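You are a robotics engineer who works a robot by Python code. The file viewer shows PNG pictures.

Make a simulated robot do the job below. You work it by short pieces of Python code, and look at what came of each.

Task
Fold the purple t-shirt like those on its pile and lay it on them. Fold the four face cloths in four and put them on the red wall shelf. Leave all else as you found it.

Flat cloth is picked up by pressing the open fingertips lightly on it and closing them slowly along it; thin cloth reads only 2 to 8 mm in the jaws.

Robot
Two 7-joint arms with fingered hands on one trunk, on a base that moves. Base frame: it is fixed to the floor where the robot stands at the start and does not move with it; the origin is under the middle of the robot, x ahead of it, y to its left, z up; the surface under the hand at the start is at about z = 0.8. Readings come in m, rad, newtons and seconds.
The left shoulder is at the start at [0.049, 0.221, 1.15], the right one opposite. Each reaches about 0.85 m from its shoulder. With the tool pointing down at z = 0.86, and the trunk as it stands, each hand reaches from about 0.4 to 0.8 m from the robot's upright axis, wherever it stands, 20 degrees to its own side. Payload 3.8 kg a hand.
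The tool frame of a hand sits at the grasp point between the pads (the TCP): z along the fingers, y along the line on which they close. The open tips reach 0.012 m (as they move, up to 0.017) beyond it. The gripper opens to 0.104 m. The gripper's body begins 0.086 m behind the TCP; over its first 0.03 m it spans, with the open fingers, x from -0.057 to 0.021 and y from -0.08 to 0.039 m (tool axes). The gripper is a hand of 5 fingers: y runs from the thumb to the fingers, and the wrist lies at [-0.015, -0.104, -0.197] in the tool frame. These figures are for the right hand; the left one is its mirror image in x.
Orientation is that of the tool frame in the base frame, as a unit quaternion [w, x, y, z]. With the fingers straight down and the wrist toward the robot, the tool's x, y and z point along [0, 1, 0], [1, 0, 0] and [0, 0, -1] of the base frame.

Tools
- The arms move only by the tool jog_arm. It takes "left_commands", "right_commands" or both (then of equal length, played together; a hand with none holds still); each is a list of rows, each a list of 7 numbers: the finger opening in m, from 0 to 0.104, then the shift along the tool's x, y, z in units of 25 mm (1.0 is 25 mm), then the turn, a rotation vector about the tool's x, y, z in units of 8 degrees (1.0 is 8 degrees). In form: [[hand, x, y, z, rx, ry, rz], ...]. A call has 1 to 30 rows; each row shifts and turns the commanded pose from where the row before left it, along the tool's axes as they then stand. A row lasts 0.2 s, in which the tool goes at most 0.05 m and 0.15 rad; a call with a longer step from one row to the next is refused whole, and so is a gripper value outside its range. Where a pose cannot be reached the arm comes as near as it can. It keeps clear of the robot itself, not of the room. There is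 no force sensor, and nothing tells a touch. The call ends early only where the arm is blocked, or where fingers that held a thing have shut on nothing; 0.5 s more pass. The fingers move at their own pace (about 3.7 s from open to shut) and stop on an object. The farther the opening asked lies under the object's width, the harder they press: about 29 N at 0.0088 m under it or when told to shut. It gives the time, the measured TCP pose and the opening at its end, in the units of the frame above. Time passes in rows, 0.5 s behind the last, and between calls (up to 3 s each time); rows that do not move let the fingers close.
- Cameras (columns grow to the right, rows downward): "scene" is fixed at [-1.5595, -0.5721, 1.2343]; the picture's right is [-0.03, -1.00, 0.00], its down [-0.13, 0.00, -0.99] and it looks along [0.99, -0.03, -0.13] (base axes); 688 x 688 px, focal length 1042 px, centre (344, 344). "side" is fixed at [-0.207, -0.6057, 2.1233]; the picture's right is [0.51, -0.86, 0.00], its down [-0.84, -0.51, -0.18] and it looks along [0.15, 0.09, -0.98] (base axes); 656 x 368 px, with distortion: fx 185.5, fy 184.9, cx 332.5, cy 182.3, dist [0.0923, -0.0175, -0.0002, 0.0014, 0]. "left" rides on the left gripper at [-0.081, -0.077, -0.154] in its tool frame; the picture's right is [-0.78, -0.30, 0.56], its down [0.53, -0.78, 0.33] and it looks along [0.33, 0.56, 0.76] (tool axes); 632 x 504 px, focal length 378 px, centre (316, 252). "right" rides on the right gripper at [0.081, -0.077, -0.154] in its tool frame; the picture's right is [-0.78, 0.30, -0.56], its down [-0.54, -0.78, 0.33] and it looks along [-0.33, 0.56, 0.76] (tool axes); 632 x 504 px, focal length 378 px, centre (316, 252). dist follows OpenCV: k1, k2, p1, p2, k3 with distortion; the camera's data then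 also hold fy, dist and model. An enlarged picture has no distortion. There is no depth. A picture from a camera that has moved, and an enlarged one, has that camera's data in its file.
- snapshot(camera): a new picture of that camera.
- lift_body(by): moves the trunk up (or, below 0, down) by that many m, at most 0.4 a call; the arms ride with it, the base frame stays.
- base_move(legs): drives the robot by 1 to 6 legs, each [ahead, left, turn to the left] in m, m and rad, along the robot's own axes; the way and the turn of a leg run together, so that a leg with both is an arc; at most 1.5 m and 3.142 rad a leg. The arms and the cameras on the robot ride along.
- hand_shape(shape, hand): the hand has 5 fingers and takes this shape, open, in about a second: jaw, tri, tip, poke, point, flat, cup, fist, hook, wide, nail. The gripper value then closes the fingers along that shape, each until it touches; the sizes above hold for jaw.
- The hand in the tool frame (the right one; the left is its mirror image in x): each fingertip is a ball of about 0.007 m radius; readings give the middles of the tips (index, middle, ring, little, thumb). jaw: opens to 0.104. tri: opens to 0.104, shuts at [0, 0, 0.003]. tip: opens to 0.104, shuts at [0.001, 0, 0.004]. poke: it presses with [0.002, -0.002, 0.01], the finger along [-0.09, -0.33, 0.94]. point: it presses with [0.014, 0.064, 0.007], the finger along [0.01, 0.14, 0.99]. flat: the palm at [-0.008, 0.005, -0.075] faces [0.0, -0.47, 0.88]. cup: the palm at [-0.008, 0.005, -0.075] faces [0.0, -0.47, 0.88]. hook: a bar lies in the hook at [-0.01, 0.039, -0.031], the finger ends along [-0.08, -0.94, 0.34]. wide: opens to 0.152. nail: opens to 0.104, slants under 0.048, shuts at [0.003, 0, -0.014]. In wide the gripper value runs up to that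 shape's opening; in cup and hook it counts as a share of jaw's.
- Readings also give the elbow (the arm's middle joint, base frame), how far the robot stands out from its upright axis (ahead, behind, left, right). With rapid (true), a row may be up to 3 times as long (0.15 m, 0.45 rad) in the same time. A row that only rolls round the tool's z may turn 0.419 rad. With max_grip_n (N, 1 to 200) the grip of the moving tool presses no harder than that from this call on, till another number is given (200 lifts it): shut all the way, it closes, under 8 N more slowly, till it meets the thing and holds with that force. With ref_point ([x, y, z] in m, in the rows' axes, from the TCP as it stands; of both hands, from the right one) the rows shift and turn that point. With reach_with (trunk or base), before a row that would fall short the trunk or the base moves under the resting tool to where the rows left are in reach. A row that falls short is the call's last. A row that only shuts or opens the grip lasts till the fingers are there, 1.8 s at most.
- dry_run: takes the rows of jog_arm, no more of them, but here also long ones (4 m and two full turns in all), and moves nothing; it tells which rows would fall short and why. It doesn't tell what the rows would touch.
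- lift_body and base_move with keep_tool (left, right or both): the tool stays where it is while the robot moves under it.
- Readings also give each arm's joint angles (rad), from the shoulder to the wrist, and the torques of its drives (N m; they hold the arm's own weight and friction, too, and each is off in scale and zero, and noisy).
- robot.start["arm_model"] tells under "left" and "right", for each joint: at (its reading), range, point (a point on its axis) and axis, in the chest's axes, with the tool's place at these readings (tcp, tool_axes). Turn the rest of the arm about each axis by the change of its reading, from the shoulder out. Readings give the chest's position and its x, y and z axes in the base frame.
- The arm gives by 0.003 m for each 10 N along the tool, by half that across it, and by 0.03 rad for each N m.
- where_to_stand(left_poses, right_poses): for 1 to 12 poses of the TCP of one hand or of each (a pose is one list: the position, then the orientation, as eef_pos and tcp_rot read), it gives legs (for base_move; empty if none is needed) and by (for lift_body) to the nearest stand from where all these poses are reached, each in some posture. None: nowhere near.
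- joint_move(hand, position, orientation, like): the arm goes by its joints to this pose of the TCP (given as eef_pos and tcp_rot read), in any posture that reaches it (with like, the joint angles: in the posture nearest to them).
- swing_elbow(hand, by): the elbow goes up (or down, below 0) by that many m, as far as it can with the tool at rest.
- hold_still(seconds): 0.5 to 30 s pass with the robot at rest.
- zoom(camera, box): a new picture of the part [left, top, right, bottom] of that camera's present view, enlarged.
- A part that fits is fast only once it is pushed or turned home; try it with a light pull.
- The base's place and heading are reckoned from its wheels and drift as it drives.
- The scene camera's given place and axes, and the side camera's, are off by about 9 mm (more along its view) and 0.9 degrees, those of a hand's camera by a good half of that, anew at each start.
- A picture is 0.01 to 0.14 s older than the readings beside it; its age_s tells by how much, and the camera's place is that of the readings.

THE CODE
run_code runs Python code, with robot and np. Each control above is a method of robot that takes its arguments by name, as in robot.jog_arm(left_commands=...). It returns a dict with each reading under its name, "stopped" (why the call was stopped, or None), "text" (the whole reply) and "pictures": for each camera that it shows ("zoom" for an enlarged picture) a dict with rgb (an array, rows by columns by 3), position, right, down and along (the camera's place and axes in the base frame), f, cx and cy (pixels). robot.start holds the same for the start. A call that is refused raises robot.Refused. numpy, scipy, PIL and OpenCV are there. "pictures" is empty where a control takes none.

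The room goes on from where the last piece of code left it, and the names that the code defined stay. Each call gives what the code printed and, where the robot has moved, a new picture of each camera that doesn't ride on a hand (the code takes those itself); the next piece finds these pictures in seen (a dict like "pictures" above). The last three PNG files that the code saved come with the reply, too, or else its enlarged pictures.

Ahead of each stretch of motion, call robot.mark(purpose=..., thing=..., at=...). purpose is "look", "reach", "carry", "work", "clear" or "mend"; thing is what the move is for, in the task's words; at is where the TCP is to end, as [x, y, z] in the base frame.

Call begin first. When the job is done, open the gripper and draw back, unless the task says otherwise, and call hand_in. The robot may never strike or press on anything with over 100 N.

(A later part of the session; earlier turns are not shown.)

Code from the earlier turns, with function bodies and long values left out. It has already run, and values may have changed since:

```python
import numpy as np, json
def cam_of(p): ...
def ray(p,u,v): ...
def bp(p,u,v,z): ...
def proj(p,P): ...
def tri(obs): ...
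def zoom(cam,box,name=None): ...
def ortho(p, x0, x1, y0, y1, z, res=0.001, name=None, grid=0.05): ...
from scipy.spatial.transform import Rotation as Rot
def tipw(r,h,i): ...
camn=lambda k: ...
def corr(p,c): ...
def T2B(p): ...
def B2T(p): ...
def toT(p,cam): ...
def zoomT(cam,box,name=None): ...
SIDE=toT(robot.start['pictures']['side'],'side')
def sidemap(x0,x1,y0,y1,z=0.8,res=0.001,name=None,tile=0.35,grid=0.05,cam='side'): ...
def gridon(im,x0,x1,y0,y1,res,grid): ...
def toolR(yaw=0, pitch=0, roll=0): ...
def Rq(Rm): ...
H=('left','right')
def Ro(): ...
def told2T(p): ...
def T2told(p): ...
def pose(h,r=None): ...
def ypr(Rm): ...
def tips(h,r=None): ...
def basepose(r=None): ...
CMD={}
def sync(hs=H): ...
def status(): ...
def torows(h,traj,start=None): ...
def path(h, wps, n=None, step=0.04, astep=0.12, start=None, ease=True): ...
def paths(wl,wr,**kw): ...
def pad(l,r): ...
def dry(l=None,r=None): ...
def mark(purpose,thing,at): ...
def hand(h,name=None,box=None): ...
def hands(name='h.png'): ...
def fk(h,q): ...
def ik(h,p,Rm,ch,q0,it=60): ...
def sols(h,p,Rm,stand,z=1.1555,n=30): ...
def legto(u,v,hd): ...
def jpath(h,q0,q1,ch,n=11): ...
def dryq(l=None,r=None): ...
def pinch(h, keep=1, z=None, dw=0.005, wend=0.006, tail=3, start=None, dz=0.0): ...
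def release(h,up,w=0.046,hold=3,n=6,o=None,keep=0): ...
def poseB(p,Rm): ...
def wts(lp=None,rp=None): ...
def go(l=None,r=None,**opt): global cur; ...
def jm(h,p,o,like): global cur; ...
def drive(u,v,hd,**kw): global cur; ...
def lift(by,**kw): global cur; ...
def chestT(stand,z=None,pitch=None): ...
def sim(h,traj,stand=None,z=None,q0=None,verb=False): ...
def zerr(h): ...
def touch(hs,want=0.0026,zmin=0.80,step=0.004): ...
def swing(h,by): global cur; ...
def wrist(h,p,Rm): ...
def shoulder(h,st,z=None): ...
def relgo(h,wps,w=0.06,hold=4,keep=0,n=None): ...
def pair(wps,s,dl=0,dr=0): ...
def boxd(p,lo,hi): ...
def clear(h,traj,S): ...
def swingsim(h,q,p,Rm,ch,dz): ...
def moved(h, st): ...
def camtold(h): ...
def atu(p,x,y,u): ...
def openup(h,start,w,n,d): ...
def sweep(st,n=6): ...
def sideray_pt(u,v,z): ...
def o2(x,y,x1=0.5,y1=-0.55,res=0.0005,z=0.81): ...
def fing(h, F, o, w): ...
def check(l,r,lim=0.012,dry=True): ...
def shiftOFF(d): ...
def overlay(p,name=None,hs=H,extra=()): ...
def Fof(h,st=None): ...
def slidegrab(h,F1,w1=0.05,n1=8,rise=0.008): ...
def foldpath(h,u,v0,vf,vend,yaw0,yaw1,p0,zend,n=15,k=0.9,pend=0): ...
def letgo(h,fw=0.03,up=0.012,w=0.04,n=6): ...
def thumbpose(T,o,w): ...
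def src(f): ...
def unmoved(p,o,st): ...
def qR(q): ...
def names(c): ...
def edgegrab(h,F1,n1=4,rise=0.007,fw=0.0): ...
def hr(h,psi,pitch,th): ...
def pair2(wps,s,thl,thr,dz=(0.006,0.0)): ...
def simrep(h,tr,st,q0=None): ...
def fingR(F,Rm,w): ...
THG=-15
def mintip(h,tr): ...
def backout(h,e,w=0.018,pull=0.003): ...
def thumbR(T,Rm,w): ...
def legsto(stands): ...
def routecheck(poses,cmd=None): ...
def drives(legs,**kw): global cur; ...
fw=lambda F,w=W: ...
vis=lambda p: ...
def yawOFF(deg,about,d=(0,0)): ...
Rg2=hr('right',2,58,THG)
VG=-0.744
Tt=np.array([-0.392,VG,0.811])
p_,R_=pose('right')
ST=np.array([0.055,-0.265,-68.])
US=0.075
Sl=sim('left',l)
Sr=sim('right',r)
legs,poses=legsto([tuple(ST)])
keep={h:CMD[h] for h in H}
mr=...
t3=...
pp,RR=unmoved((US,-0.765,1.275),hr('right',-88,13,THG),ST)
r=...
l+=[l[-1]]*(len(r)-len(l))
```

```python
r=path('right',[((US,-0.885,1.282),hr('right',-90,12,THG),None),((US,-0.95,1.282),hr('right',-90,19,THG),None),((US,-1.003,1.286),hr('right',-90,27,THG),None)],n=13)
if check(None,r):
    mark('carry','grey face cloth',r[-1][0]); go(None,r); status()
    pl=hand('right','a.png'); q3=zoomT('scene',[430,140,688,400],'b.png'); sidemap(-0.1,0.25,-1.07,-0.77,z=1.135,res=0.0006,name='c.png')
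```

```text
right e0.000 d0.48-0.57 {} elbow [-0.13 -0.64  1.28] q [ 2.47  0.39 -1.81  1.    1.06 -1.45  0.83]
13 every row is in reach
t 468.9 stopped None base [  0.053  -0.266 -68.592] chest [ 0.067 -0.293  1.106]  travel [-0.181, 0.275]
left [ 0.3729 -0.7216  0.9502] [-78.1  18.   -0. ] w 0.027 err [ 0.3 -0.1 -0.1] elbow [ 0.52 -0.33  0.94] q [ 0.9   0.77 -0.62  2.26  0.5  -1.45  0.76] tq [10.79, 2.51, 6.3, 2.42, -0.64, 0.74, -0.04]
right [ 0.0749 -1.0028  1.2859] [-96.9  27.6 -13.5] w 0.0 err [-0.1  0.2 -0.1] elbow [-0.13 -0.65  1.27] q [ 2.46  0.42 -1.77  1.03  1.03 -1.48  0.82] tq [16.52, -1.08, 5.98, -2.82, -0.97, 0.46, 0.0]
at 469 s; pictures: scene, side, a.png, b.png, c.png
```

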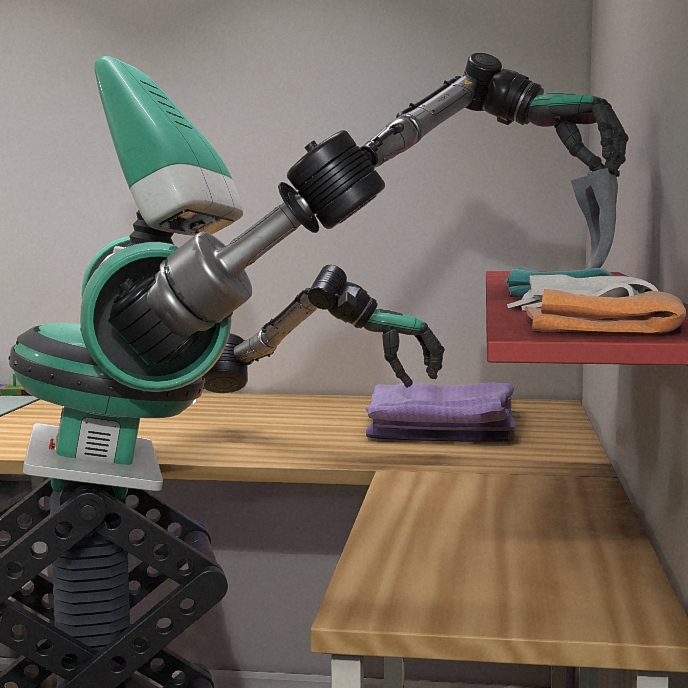

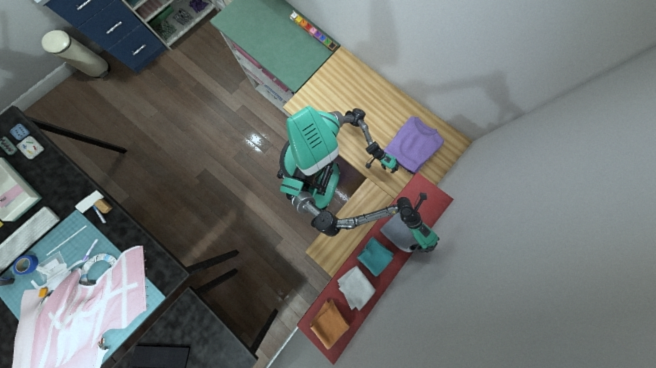

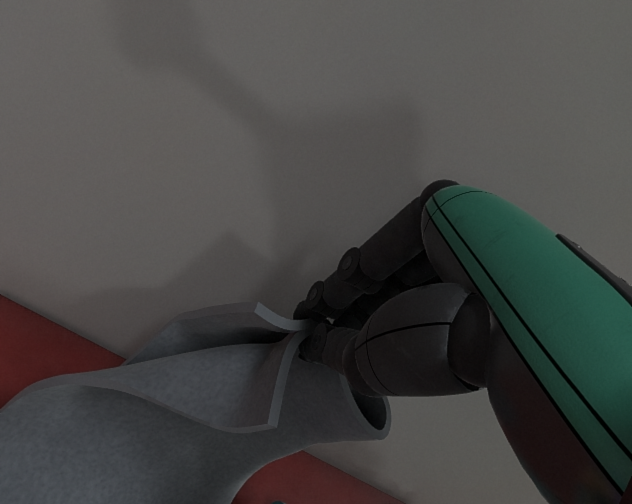

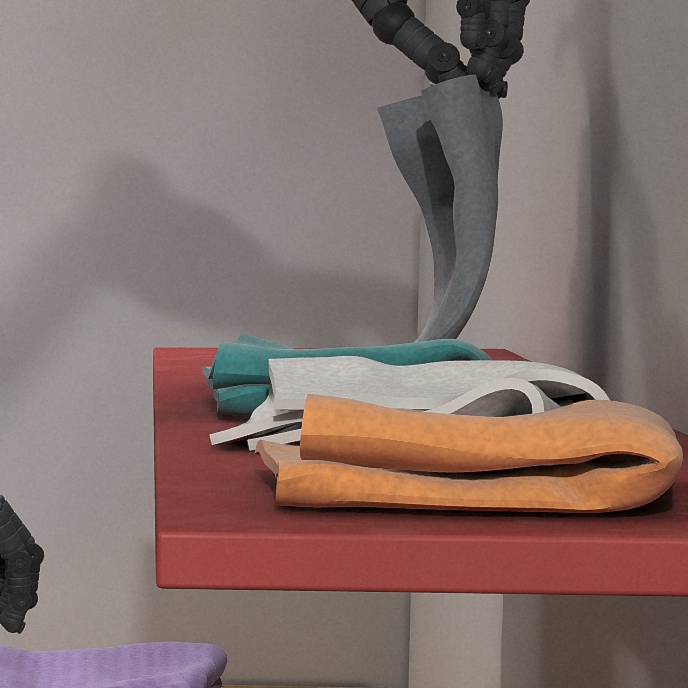

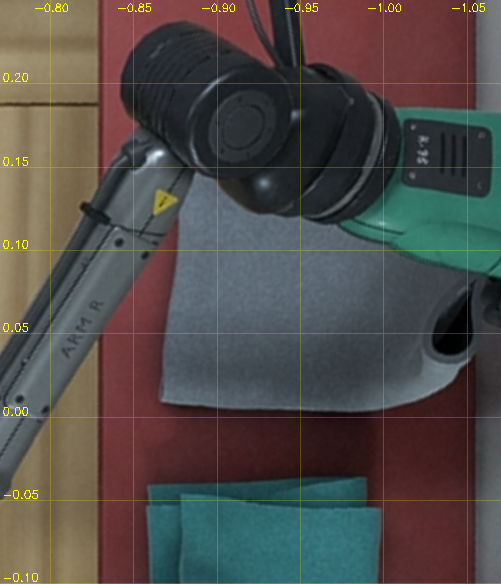

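```python
r=path('right',[((US,-0.985,1.262),hr('right',-91,35,THG),None),((US,-0.94,1.242),hr('right',-93,44,THG),None),((US+0.002,-0.905,1.212),hr('right',-95,50,THG),None),((US+0.002,-0.892,1.188),hr('right',-95,52,THG),None)],n=10)
if check(None,r):
    mark('work','grey face cloth',r[-1][0]); go(None,r); status()
    pr=hand('right','a.png'); q3=zoomT('scene',[450,190,650,340],'b.png'); sidemap(-0.1,0.25,-1.07,-0.77,z=1.14,res=0.0006,name='c.png')
```

```text
right e0.000 d0.40-0.56 {} elbow [-0.2  -0.65  1.25] q [ 2.44  0.63 -1.92  1.95  0.55 -1.86  1.53]
10 every row is in reach
t 471.7 stopped None base [  0.053  -0.266 -68.592] chest [ 0.067 -0.293  1.105]  travel [-0.181, 0.275]
left [ 0.3729 -0.7216  0.9502] [-78.1  18.   -0. ] w 0.027 err [ 0.3 -0.1 -0.1] elbow [ 0.52 -0.33  0.94] q [ 0.9   0.76 -0.61  2.26  0.5  -1.45  0.76] tq [10.89, 2.4, 6.43, 2.69, -0.67, 0.79, -0.03]
right [ 0.0769 -0.8919  1.1878] [-106.7   53.1   -9.5] w 0.0 err [-0.1  0.1 -0.2] elbow [-0.19 -0.65  1.26] q [ 2.5   0.64 -1.97  1.98  0.6  -1.84  1.55] tq [12.35, -1.04, 7.19, -4.44, -1.02, -0.16, -0.06]
at 472 s; pictures: scene, side, a.png, b.png, c.png
```

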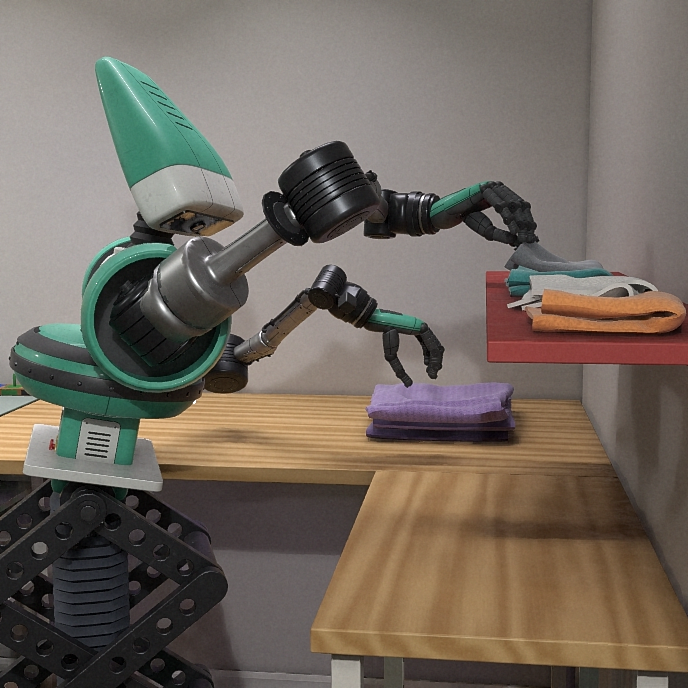

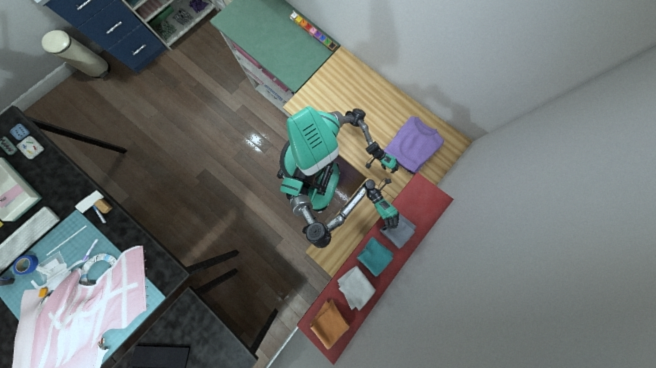

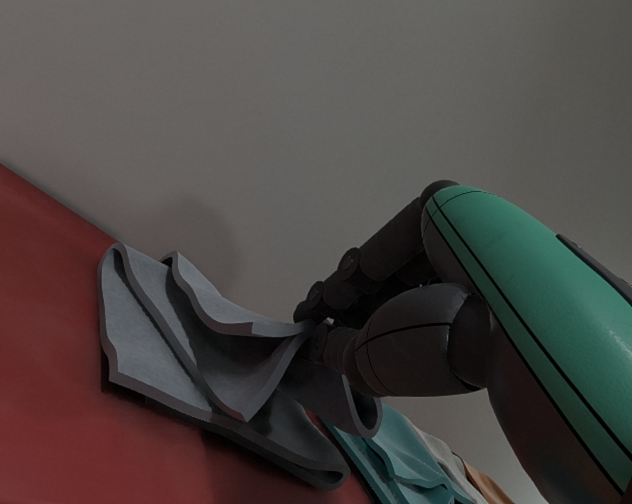

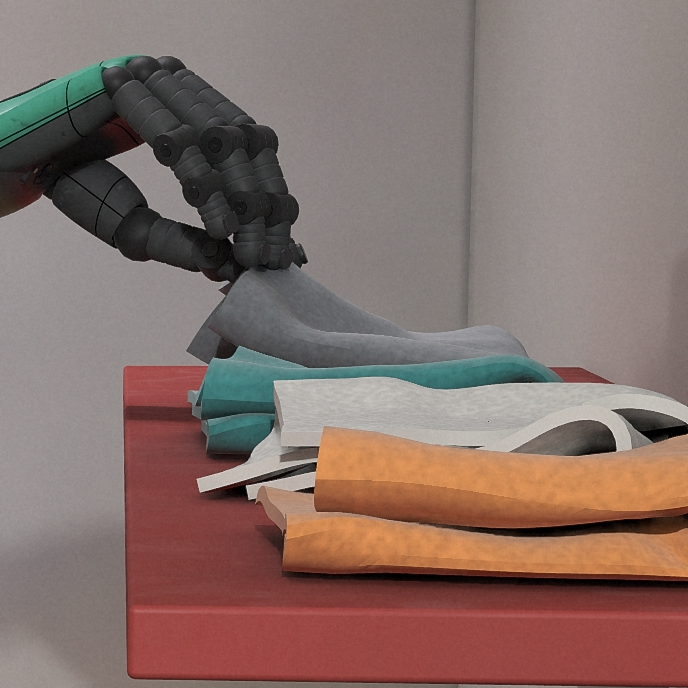

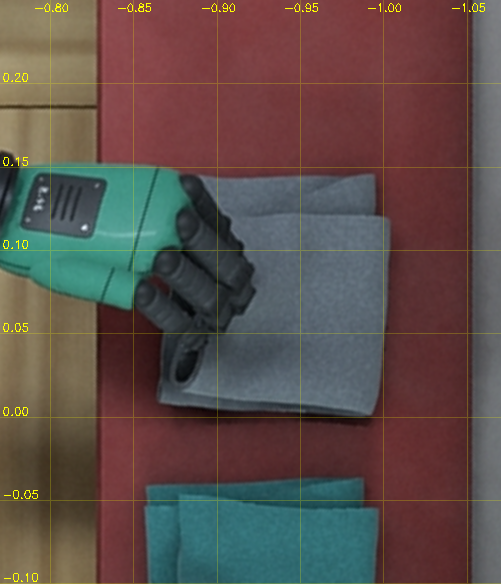

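```python
qm=zoomT('side',[370,195,430,255])
print('inner',tri([(pr,245,420),(q3,187,352)]))
print('outer',tri([(pr,251,330),(q3,220,289)]))
print('nose',tri([(pr,368,436),(q3,209,325)]))
print('bottom inner',bp(pr,110,378,1.137).round(3),'bottom outer',bp(pr,104,388,1.13).round(3),'bottom nose',bp(pr,345,480,1.135).round(3))
print(tips('right').round(3))
```

```text
inner (array([ 0.09772445, -0.86012606,  1.15051756]), [array([ 0.5, -1.4]), array([-0.7,  0.8])])
outer (array([ 0.11544725, -0.87421316,  1.17682808]), [array([-0.1,  0.2]), array([-0. , -0.4])])
nose (array([ 0.01214902, -0.86749396,  1.16675707]), [array([-0.3,  0.6]), array([ 0.3, -1. ])])
bottom inner [ 0.147 -0.871  1.137] bottom outer [ 0.144 -0.876  1.13 ] bottom nose [-0.012 -0.874  1.135]
[[ 0.082 -0.9    1.188]
 [ 0.062 -0.894  1.191]
 [ 0.05  -0.884  1.192]
 [ 0.04  -0.872  1.203]
 [ 0.075 -0.89   1.181]]
at 472 s; pictures: 898_zoom.png
```

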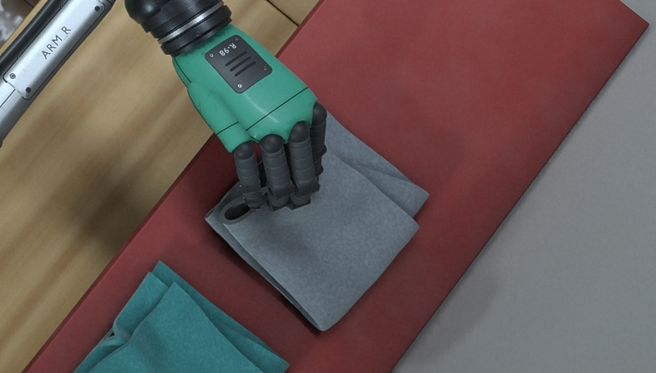

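```python
R0=CMD['right'][1]; ax=np.array([np.cos(np.radians(-95)),np.sin(np.radians(-95)),0]); Rr=Rot.from_rotvec(ax*np.radians(18)).as_matrix()@R0
print((Rr@np.array([1,0,0])).round(2),(R0@np.array([1,0,0])).round(2))
r=path('right',[((0.092,-0.889,1.184),Rr,None),((0.088,-0.893,1.172),Rr,None)],n=5)
e=np.array([0.08,1,0]); p1=r[-1][0]
r2=[(p1+[0,0,0.002],Rr,0.022),(p1+e*0.001+[0,0,0.004],Rr,0.022),(p1+e*0.004+[0,0,0.005],Rr,0.022),(p1+e*0.014+[0,0,0.005],Rr,0.022),(p1+e*0.03+[0,0,0.007],Rr,0.022),(p1+e*0.048+[0,0,0.014],Rr,0.03)]
if check(None,r+r2):
    go(None,r); pr=hand('right','a.png'); status()
```

```text
[ 0.95 -0.29  0.15] [ 0.94 -0.29 -0.16]
right e0.000 d0.37-0.40 {} elbow [-0.19 -0.65  1.25] q [ 2.45  0.63 -1.84  2.06  0.67 -1.98  1.86]
11 every row is in reach
t 473.2 stopped None base [  0.053  -0.266 -68.592] chest [ 0.067 -0.293  1.106]  travel [-0.181, 0.275]
left [ 0.3729 -0.7217  0.9501] [-78.1  18.   -0. ] w 0.027 err [ 0.3 -0.2 -0.2] elbow [ 0.52 -0.33  0.94] q [ 0.9   0.77 -0.62  2.26  0.5  -1.45  0.76] tq [11.44, 2.25, 6.26, 2.51, -0.67, 0.76, 0.0]
right [ 0.0883 -0.8934  1.1721] [-106.9   49.4    8.2] w 0.0 err [ 0.3 -0.4  0.1] elbow [-0.2  -0.66  1.24] q [ 2.41  0.66 -1.89  1.99  0.58 -1.87  1.84] tq [12.83, -1.05, 7.15, -3.6, -1.06, -0.13, -0.05]
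at 473 s; pictures: scene, side, a.png
```

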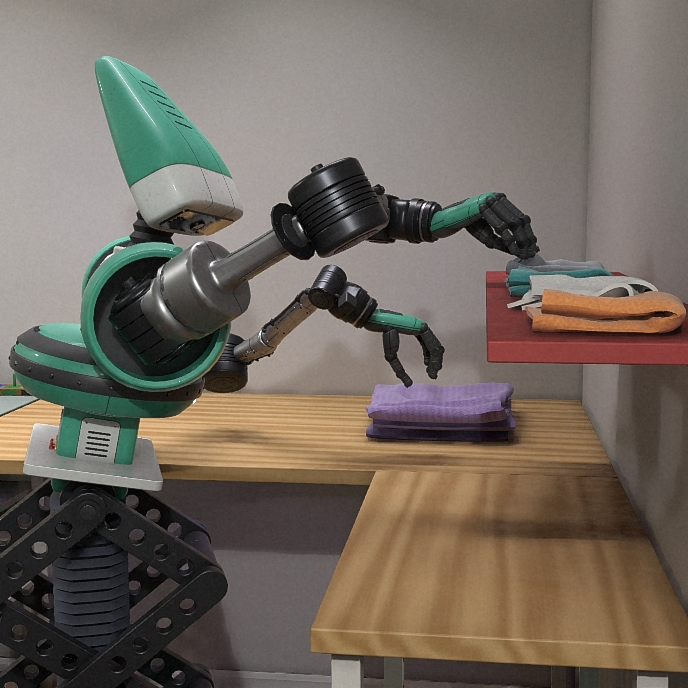

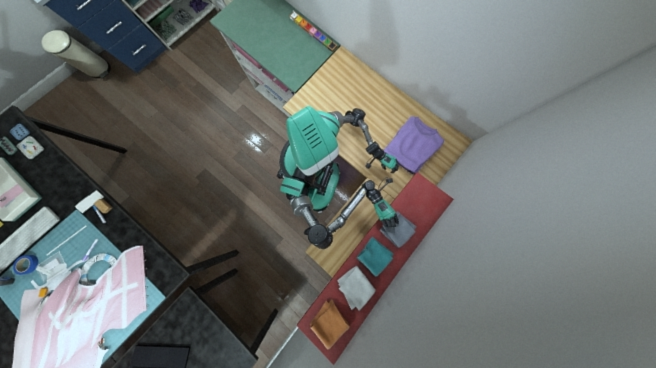

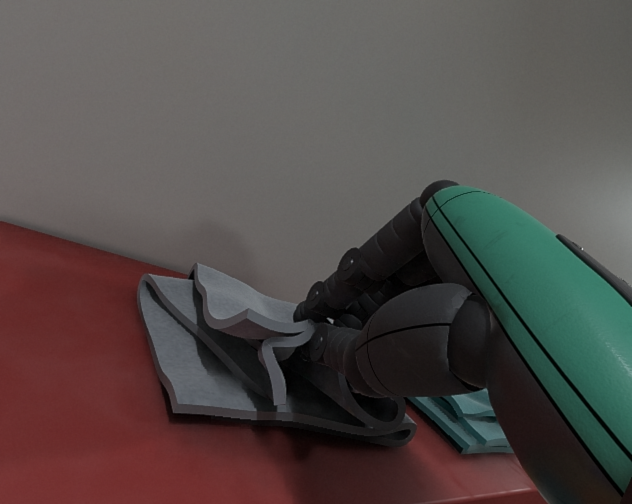

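```python
print(bp(pr,280,403,1.138).round(3),bp(pr,280,403,1.145).round(3),bp(pr,172,405,1.137).round(3))
pr2=hand('right','a.png',[120,240,440,470]); q3=zoomT('scene',[470,220,570,300],'b.png'); pl=hand('left','c.png')
```

```text
[ 0.092 -0.881  1.138] [ 0.101 -0.871  1.145] [ 0.146 -0.874  1.137]
at 473 s; pictures: a.png, b.png, c.png
```

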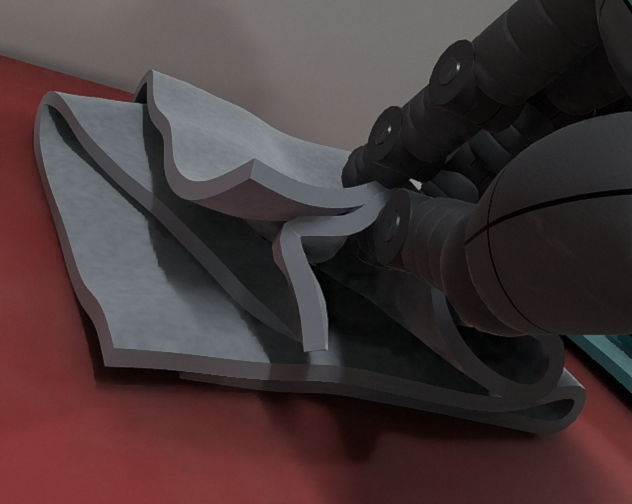

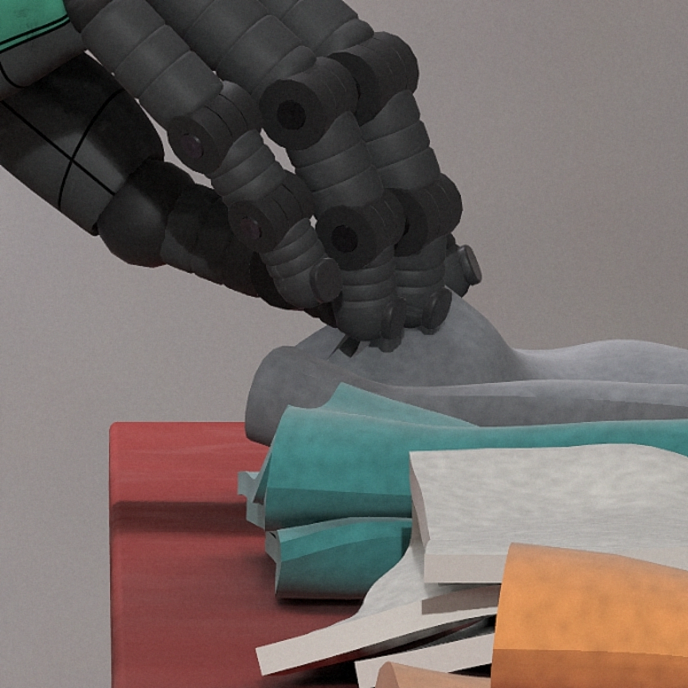

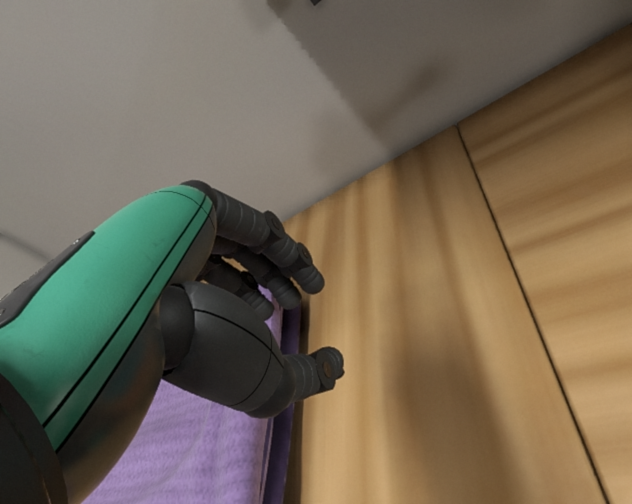

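```python
Rf=lambda a:Rot.from_rotvec(ax*np.radians(a)).as_matrix()@R0
r=path('right',[((0.094,-0.892,1.195),Rf(16),None),((0.117,-0.895,1.197),Rf(14),None),((0.119,-0.896,1.183),Rf(10),None)],n=7)
if check(None,r):
    mark('mend','grey face cloth',(0.086,-0.894,1.165)); go(None,r); pr=hand('right','a.png'); q3=zoomT('scene',[470,220,570,300],'b.png'); sidemap(-0.1,0.25,-1.07,-0.77,z=1.14,res=0.0006,name='c.png'); status()
```

```text
right e0.000 d0.40-0.43 {} elbow [-0.16 -0.66  1.25] q [ 2.41  0.51 -1.91  1.84  0.61 -1.85  1.72]
7 every row is in reach
t 475.1 stopped None base [  0.053  -0.266 -68.592] chest [ 0.067 -0.293  1.106]  travel [-0.181, 0.275]
left [ 0.3729 -0.7216  0.9501] [-78.1  18.   -0. ] w 0.027 err [ 0.3 -0.1 -0.2] elbow [ 0.52 -0.33  0.94] q [ 0.9   0.77 -0.62  2.26  0.5  -1.45  0.76] tq [11.06, 2.97, 6.16, 2.52, -0.69, 0.75, -0.05]
right [ 0.1191 -0.896   1.183 ] [-106.8   51.     0.5] w 0.0 err [0.1 0.  0. ] elbow [-0.16 -0.66  1.25] q [ 2.42  0.53 -1.9   1.86  0.61 -1.86  1.72] tq [14.13, -0.68, 7.02, -4.22, -1.14, -0.1, -0.05]
at 475 s; pictures: scene, side, a.png, b.png, c.png
```

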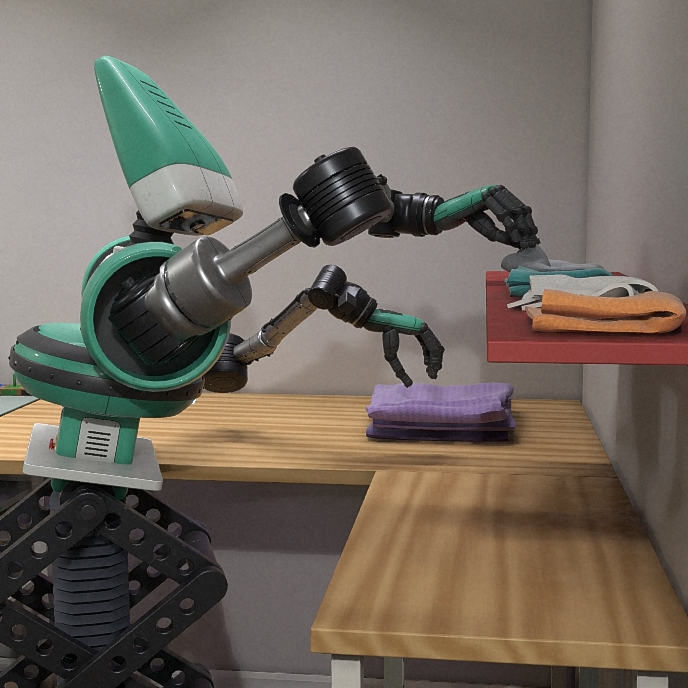

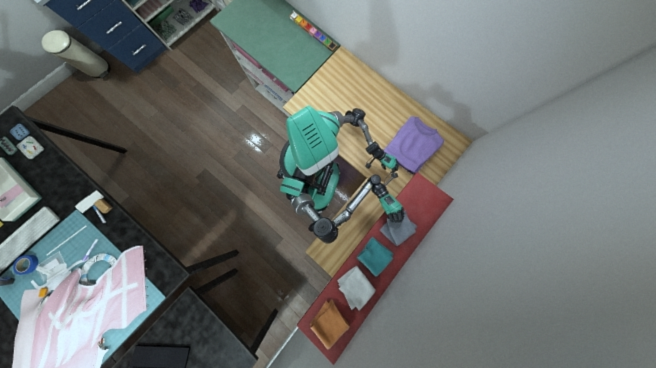

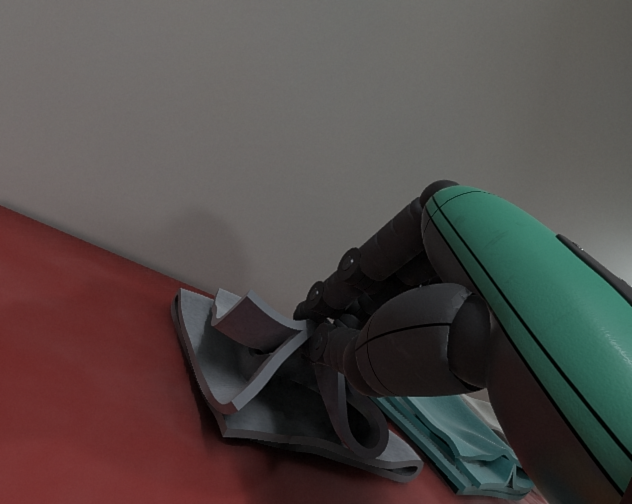

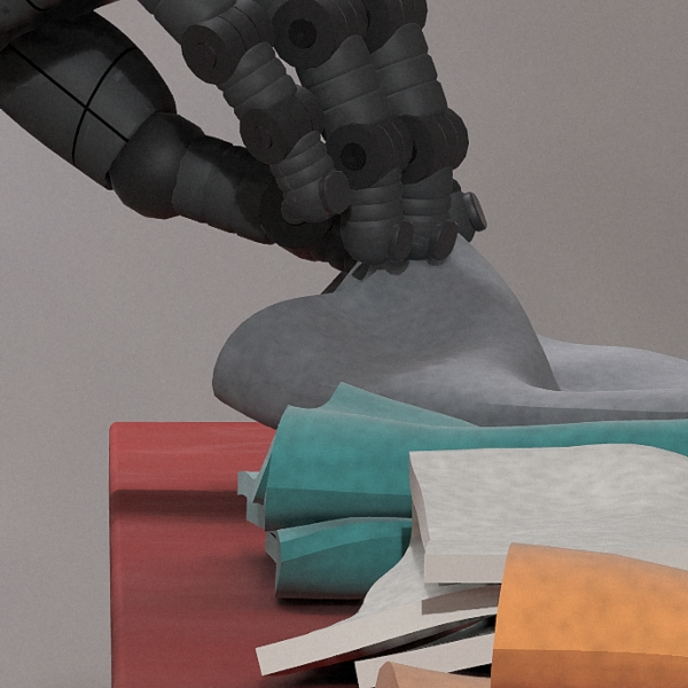

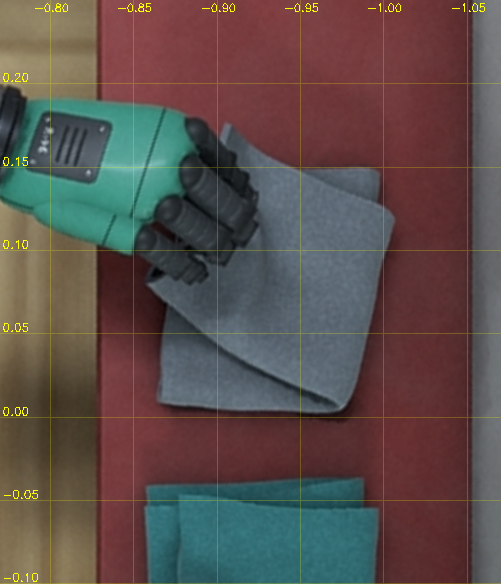

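```python
r=path('right',[((0.113,-0.896,1.173),Rf(3),None),((0.099,-0.895,1.17),Rf(-5),None),((0.083,-0.893,1.168),Rf(-9),None)],n=7)
if check(None,r):
    go(None,r); pr=hand('right','a.png'); q3=zoomT('scene',[470,220,570,300],'b.png'); sidemap(-0.1,0.25,-1.07,-0.77,z=1.14,res=0.0006,name='c.png'); status()
```

```text
right e0.000 d0.40-0.42 {} elbow [-0.18 -0.65  1.26] q [ 2.48  0.57 -2.03  1.94  0.57 -1.84  1.48]
7 every row is in reach
t 477.0 stopped None base [  0.053  -0.266 -68.592] chest [ 0.067 -0.293  1.105]  travel [-0.181, 0.275]
left [ 0.3729 -0.7215  0.9501] [-78.1  18.   -0. ] w 0.027 err [ 0.3  0.  -0.2] elbow [ 0.52 -0.33  0.94] q [ 0.9   0.76 -0.61  2.26  0.5  -1.45  0.76] tq [10.98, 2.57, 6.0, 2.62, -0.69, 0.68, -0.07]
right [ 0.0839 -0.8923  1.1677] [-107.1   54.8  -18.1] w 0.0 err [ 0.9  0.7 -0.3] elbow [-0.18 -0.65  1.26] q [ 2.49  0.58 -2.04  1.97  0.58 -1.85  1.48] tq [12.94, -1.3, 7.05, -4.42, -0.96, -0.38, -0.09]
at 477 s; pictures: scene, side, a.png, b.png, c.png
```

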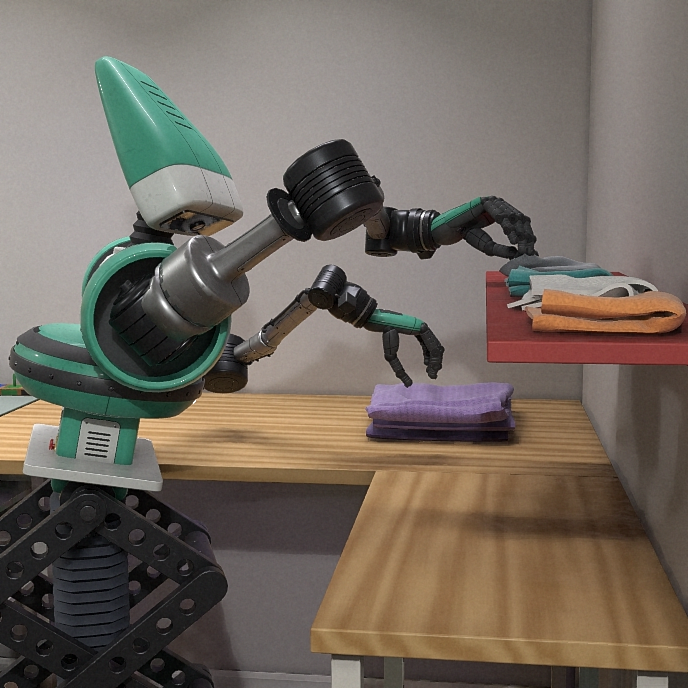

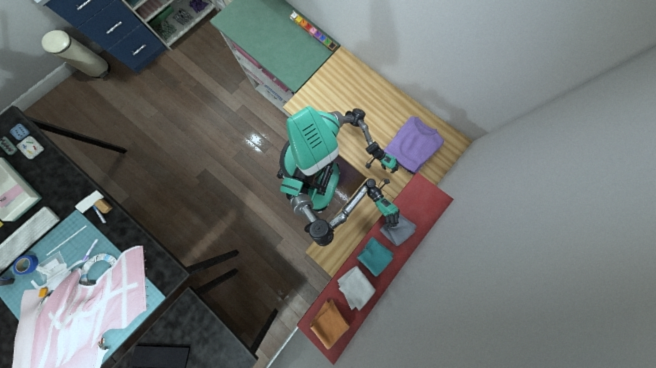

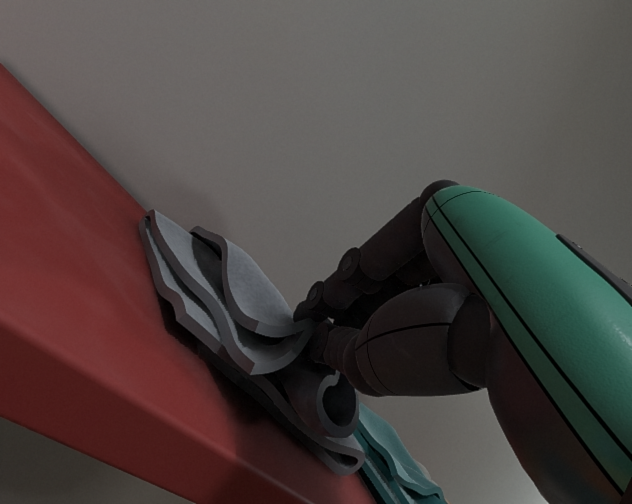

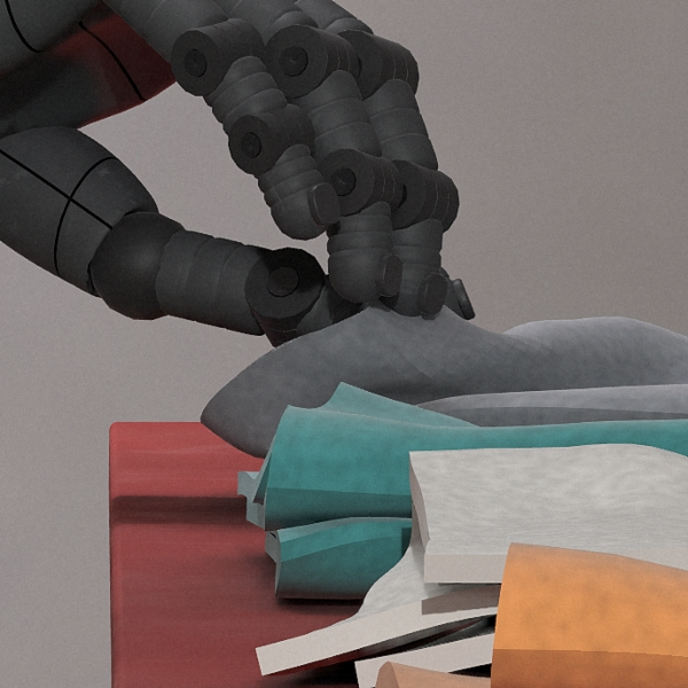

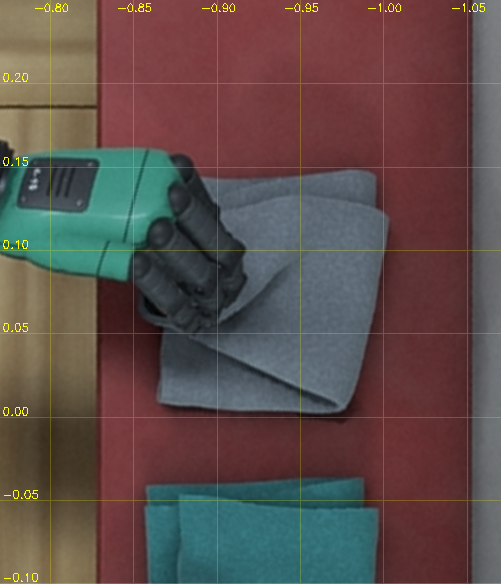

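```python
r=path('right',[((0.076,-0.897,1.195),Rf(-6),None),((0.068,-0.902,1.208),Rf(0),None)],n=6)
if check(None,r):
    go(None,r); pr=hand('right','a.png'); q3=zoomT('scene',[470,200,580,300],'b.png'); sidemap(-0.1,0.25,-1.07,-0.77,z=1.14,res=0.0006,name='c.png'); status()
```

```text
right e0.000 d0.40-0.41 {} elbow [-0.2  -0.64  1.26] q [ 2.5   0.65 -1.95  1.91  0.59 -1.8   1.5 ]
6 every row is in reach
t 478.5 stopped None base [  0.053  -0.266 -68.592] chest [ 0.067 -0.293  1.106]  travel [-0.181, 0.275]
left [ 0.373  -0.7216  0.95  ] [-78.1  18.   -0. ] w 0.027 err [ 0.4 -0.  -0.3] elbow [ 0.52 -0.33  0.94] q [ 0.9   0.76 -0.61  2.26  0.5  -1.45  0.76] tq [11.27, 2.63, 6.53, 2.48, -0.65, 0.76, -0.04]
right [ 0.0686 -0.9024  1.208 ] [-106.9   53.1   -9.4] w 0.0 err [ 0.6 -0.4  0. ] elbow [-0.2  -0.64  1.26] q [ 2.53  0.66 -1.97  1.94  0.61 -1.8   1.51] tq [12.47, -1.21, 6.93, -4.05, -1.19, -0.07, 0.0]
at 479 s; pictures: scene, side, a.png, b.png, c.png
```

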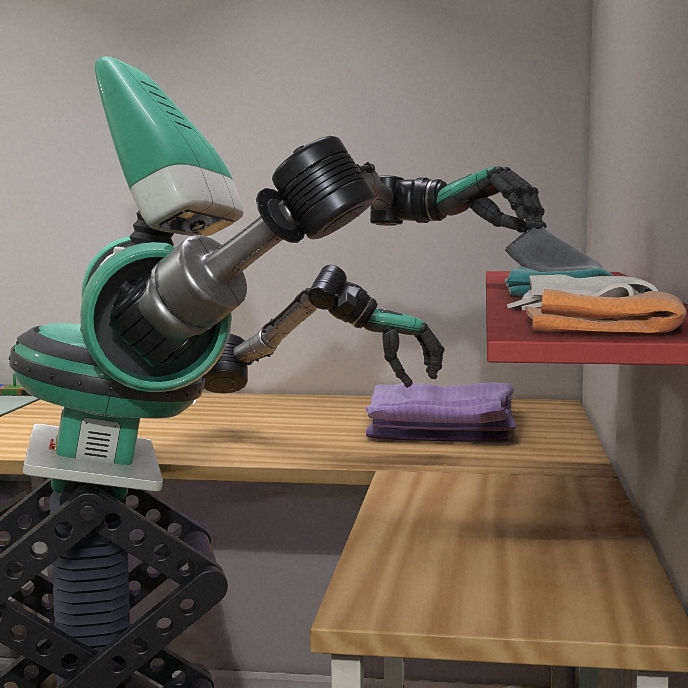

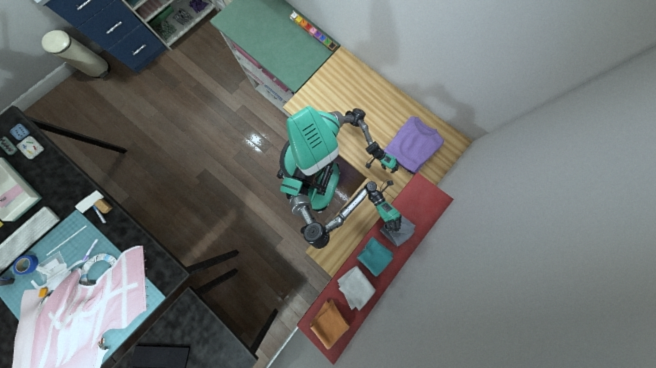

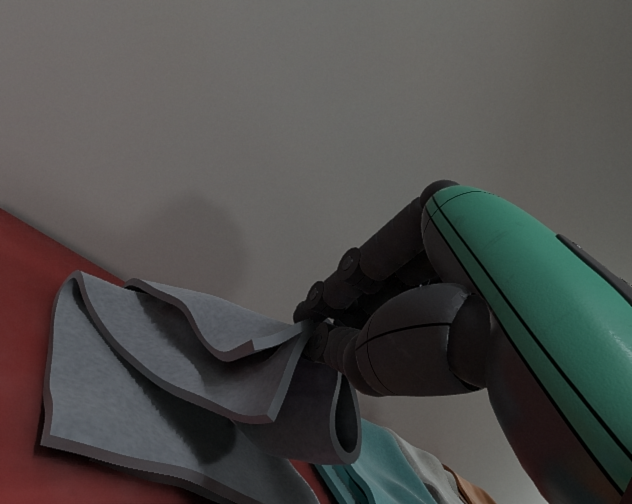

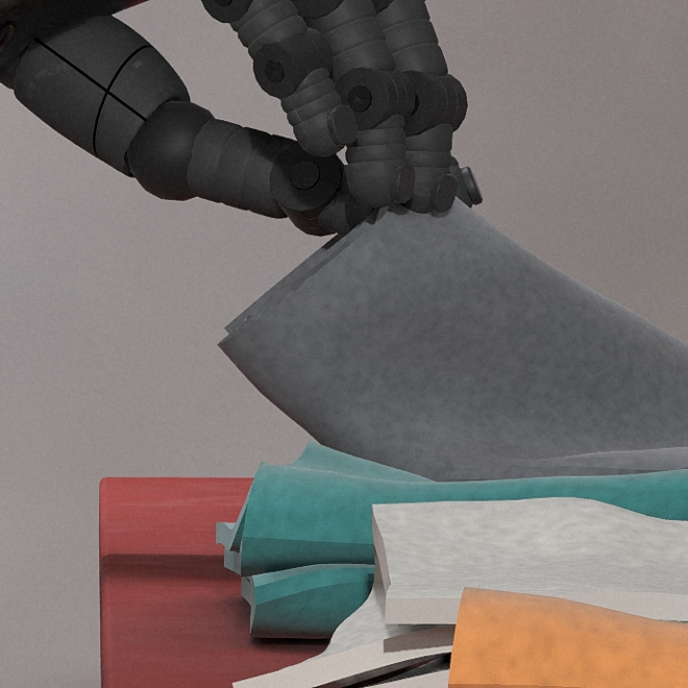

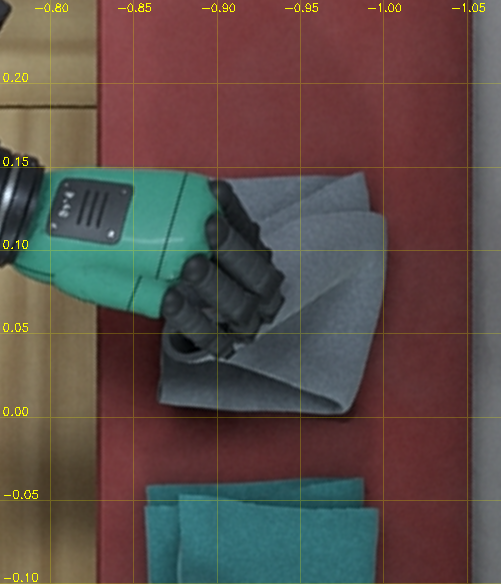

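```python
Rq_=lambda psi,pit,a:Rot.from_rotvec(ax*np.radians(a)).as_matrix()@hr('right',psi,pit,THG)
r=path('right',[((0.068,-0.93,1.238),Rq_(-94,46,0),None),((0.07,-0.965,1.258),Rq_(-92,40,0),None)],n=6)
r+=path('right',[((0.072,-0.935,1.24),Rq_(-93,47,0),None),((0.074,-0.905,1.212),Rq_(-95,55,4),None),((0.079,-0.893,1.192),Rq_(-95,58,13),None)],n=9,start=r[-1])
if check(None,r):
    go(None,r); pr=hand('right','a.png'); q3=zoomT('scene',[470,200,580,300],'b.png'); sidemap(-0.1,0.25,-1.07,-0.77,z=1.14,res=0.0006,name='c.png'); status()
```

```text
right e0.000 d0.39-0.49 {} elbow [-0.2  -0.66  1.23] q [ 2.39  0.65 -1.88  1.97  0.46 -1.91  1.74]
15 every row is in reach
t 482.0 stopped None base [  0.053  -0.266 -68.592] chest [ 0.067 -0.293  1.105]  travel [-0.181, 0.275]
left [ 0.3731 -0.7215  0.9499] [-78.1  18.   -0. ] w 0.027 err [ 0.5 -0.  -0.4] elbow [ 0.52 -0.33  0.94] q [ 0.9   0.76 -0.61  2.26  0.5  -1.45  0.76] tq [11.43, 2.07, 6.45, 2.96, -0.6, 0.7, -0.06]
right [ 0.0799 -0.8934  1.1922] [-107.7   55.9    4.6] w 0.0 err [ 0.9 -0.4  0.2] elbow [-0.2  -0.65  1.25] q [ 2.48  0.64 -1.97  2.    0.53 -1.88  1.8 ] tq [13.25, -1.48, 7.29, -4.4, -0.99, -0.14, -0.05]
at 482 s; pictures: scene, side, a.png, b.png, c.png
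```

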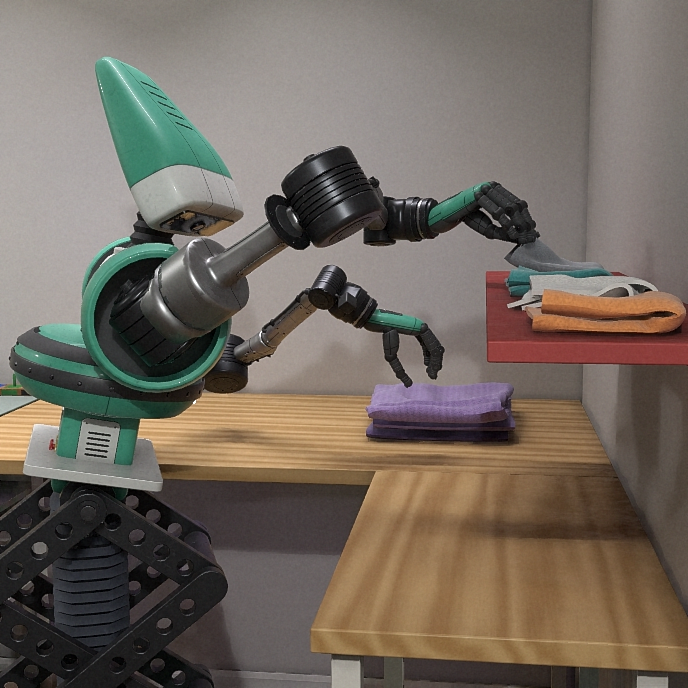

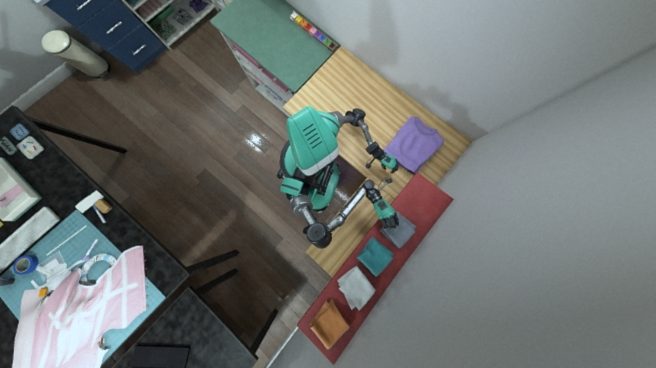

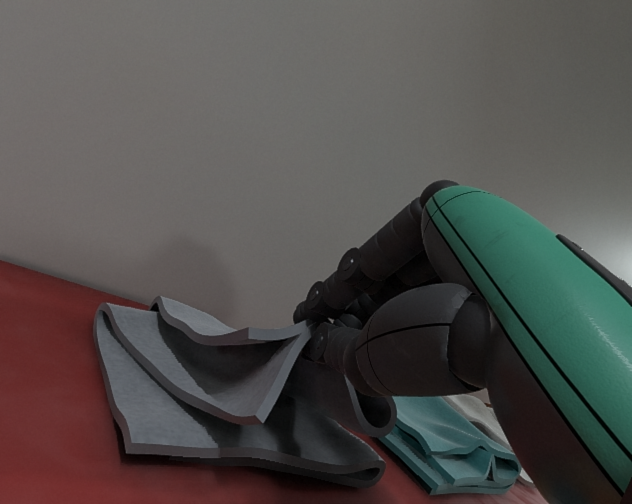

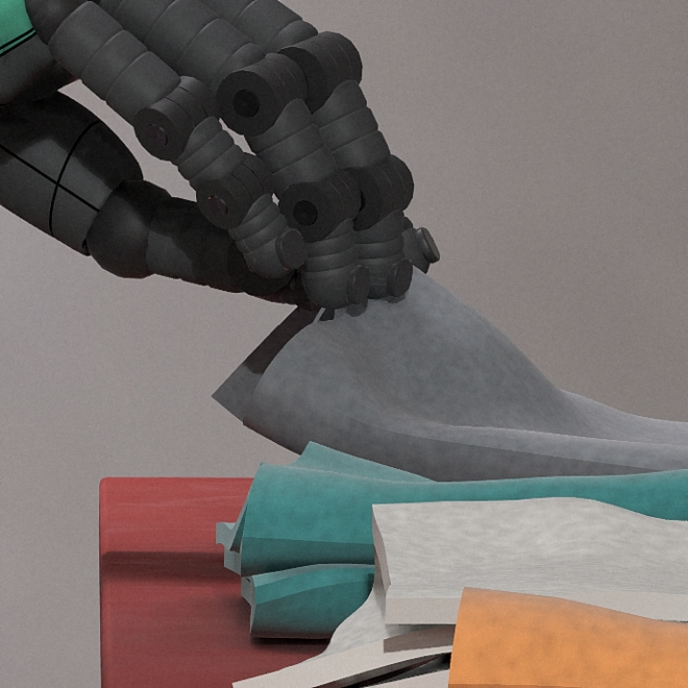

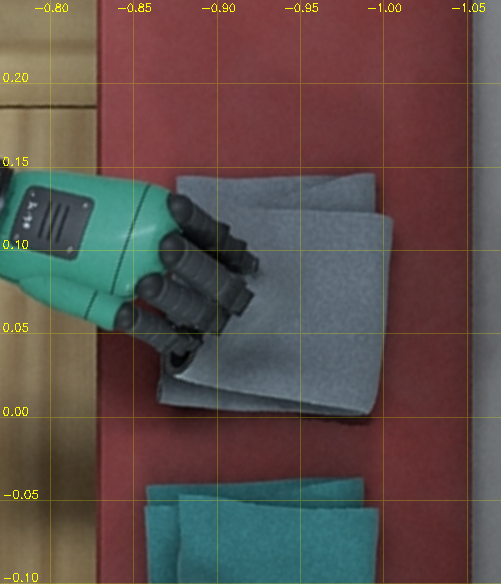

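```python
p1,Rr,_=CMD['right']
r=[(p1+[0.001,0,0.001],Rr,0.02),(p1+[0.004,0.0,0.001],Rr,0.02),(p1+[0.013,0.002,-0.002],Rr,0.02),(p1+[0.025,0.008,-0.004],Rr,0.02),(p1+[0.038,0.02,-0.004],Rr,0.02),(p1+[0.046,0.038,-0.001],Rr,0.02),(p1+[0.05,0.06,0.008],Rr,0.03)]
if check(None,r):
    mark('clear','grey face cloth',r[-1][0]); go(None,r); pr=hand('right','a.png'); q3=zoomT('scene',[470,220,650,340],'b.png'); sidemap(-0.2,0.25,-1.07,-0.77,z=1.145,res=0.0006,name='c.png'); status()
```

```text
right e0.000 d0.39-0.40 {} elbow [-0.14 -0.62  1.29] q [ 2.6   0.4  -2.    1.96  0.76 -1.98  1.94]
7 every row is in reach
t 483.8 stopped None base [  0.053  -0.266 -68.592] chest [ 0.067 -0.292  1.106]  travel [-0.181, 0.275]
left [ 0.3729 -0.7211  0.9503] [-78.   18.1   0.1] w 0.027 err [0.3 0.5 0. ] elbow [ 0.52 -0.33  0.94] q [ 0.9   0.76 -0.62  2.26  0.5  -1.45  0.76] tq [11.24, 2.97, 6.34, 2.7, -0.63, 0.66, 0.0]
right [ 0.1297 -0.8321  1.1999] [-107.8   56.     4.7] w 0.0298 err [ 0.7  0.9 -0.1] elbow [-0.14 -0.63  1.29] q [ 2.57  0.43 -1.96  1.99  0.73 -2.01  1.92] tq [12.32, 0.38, 5.97, -4.54, -0.93, -0.22, -0.03]
at 484 s; pictures: scene, side, a.png, b.png, c.png
```

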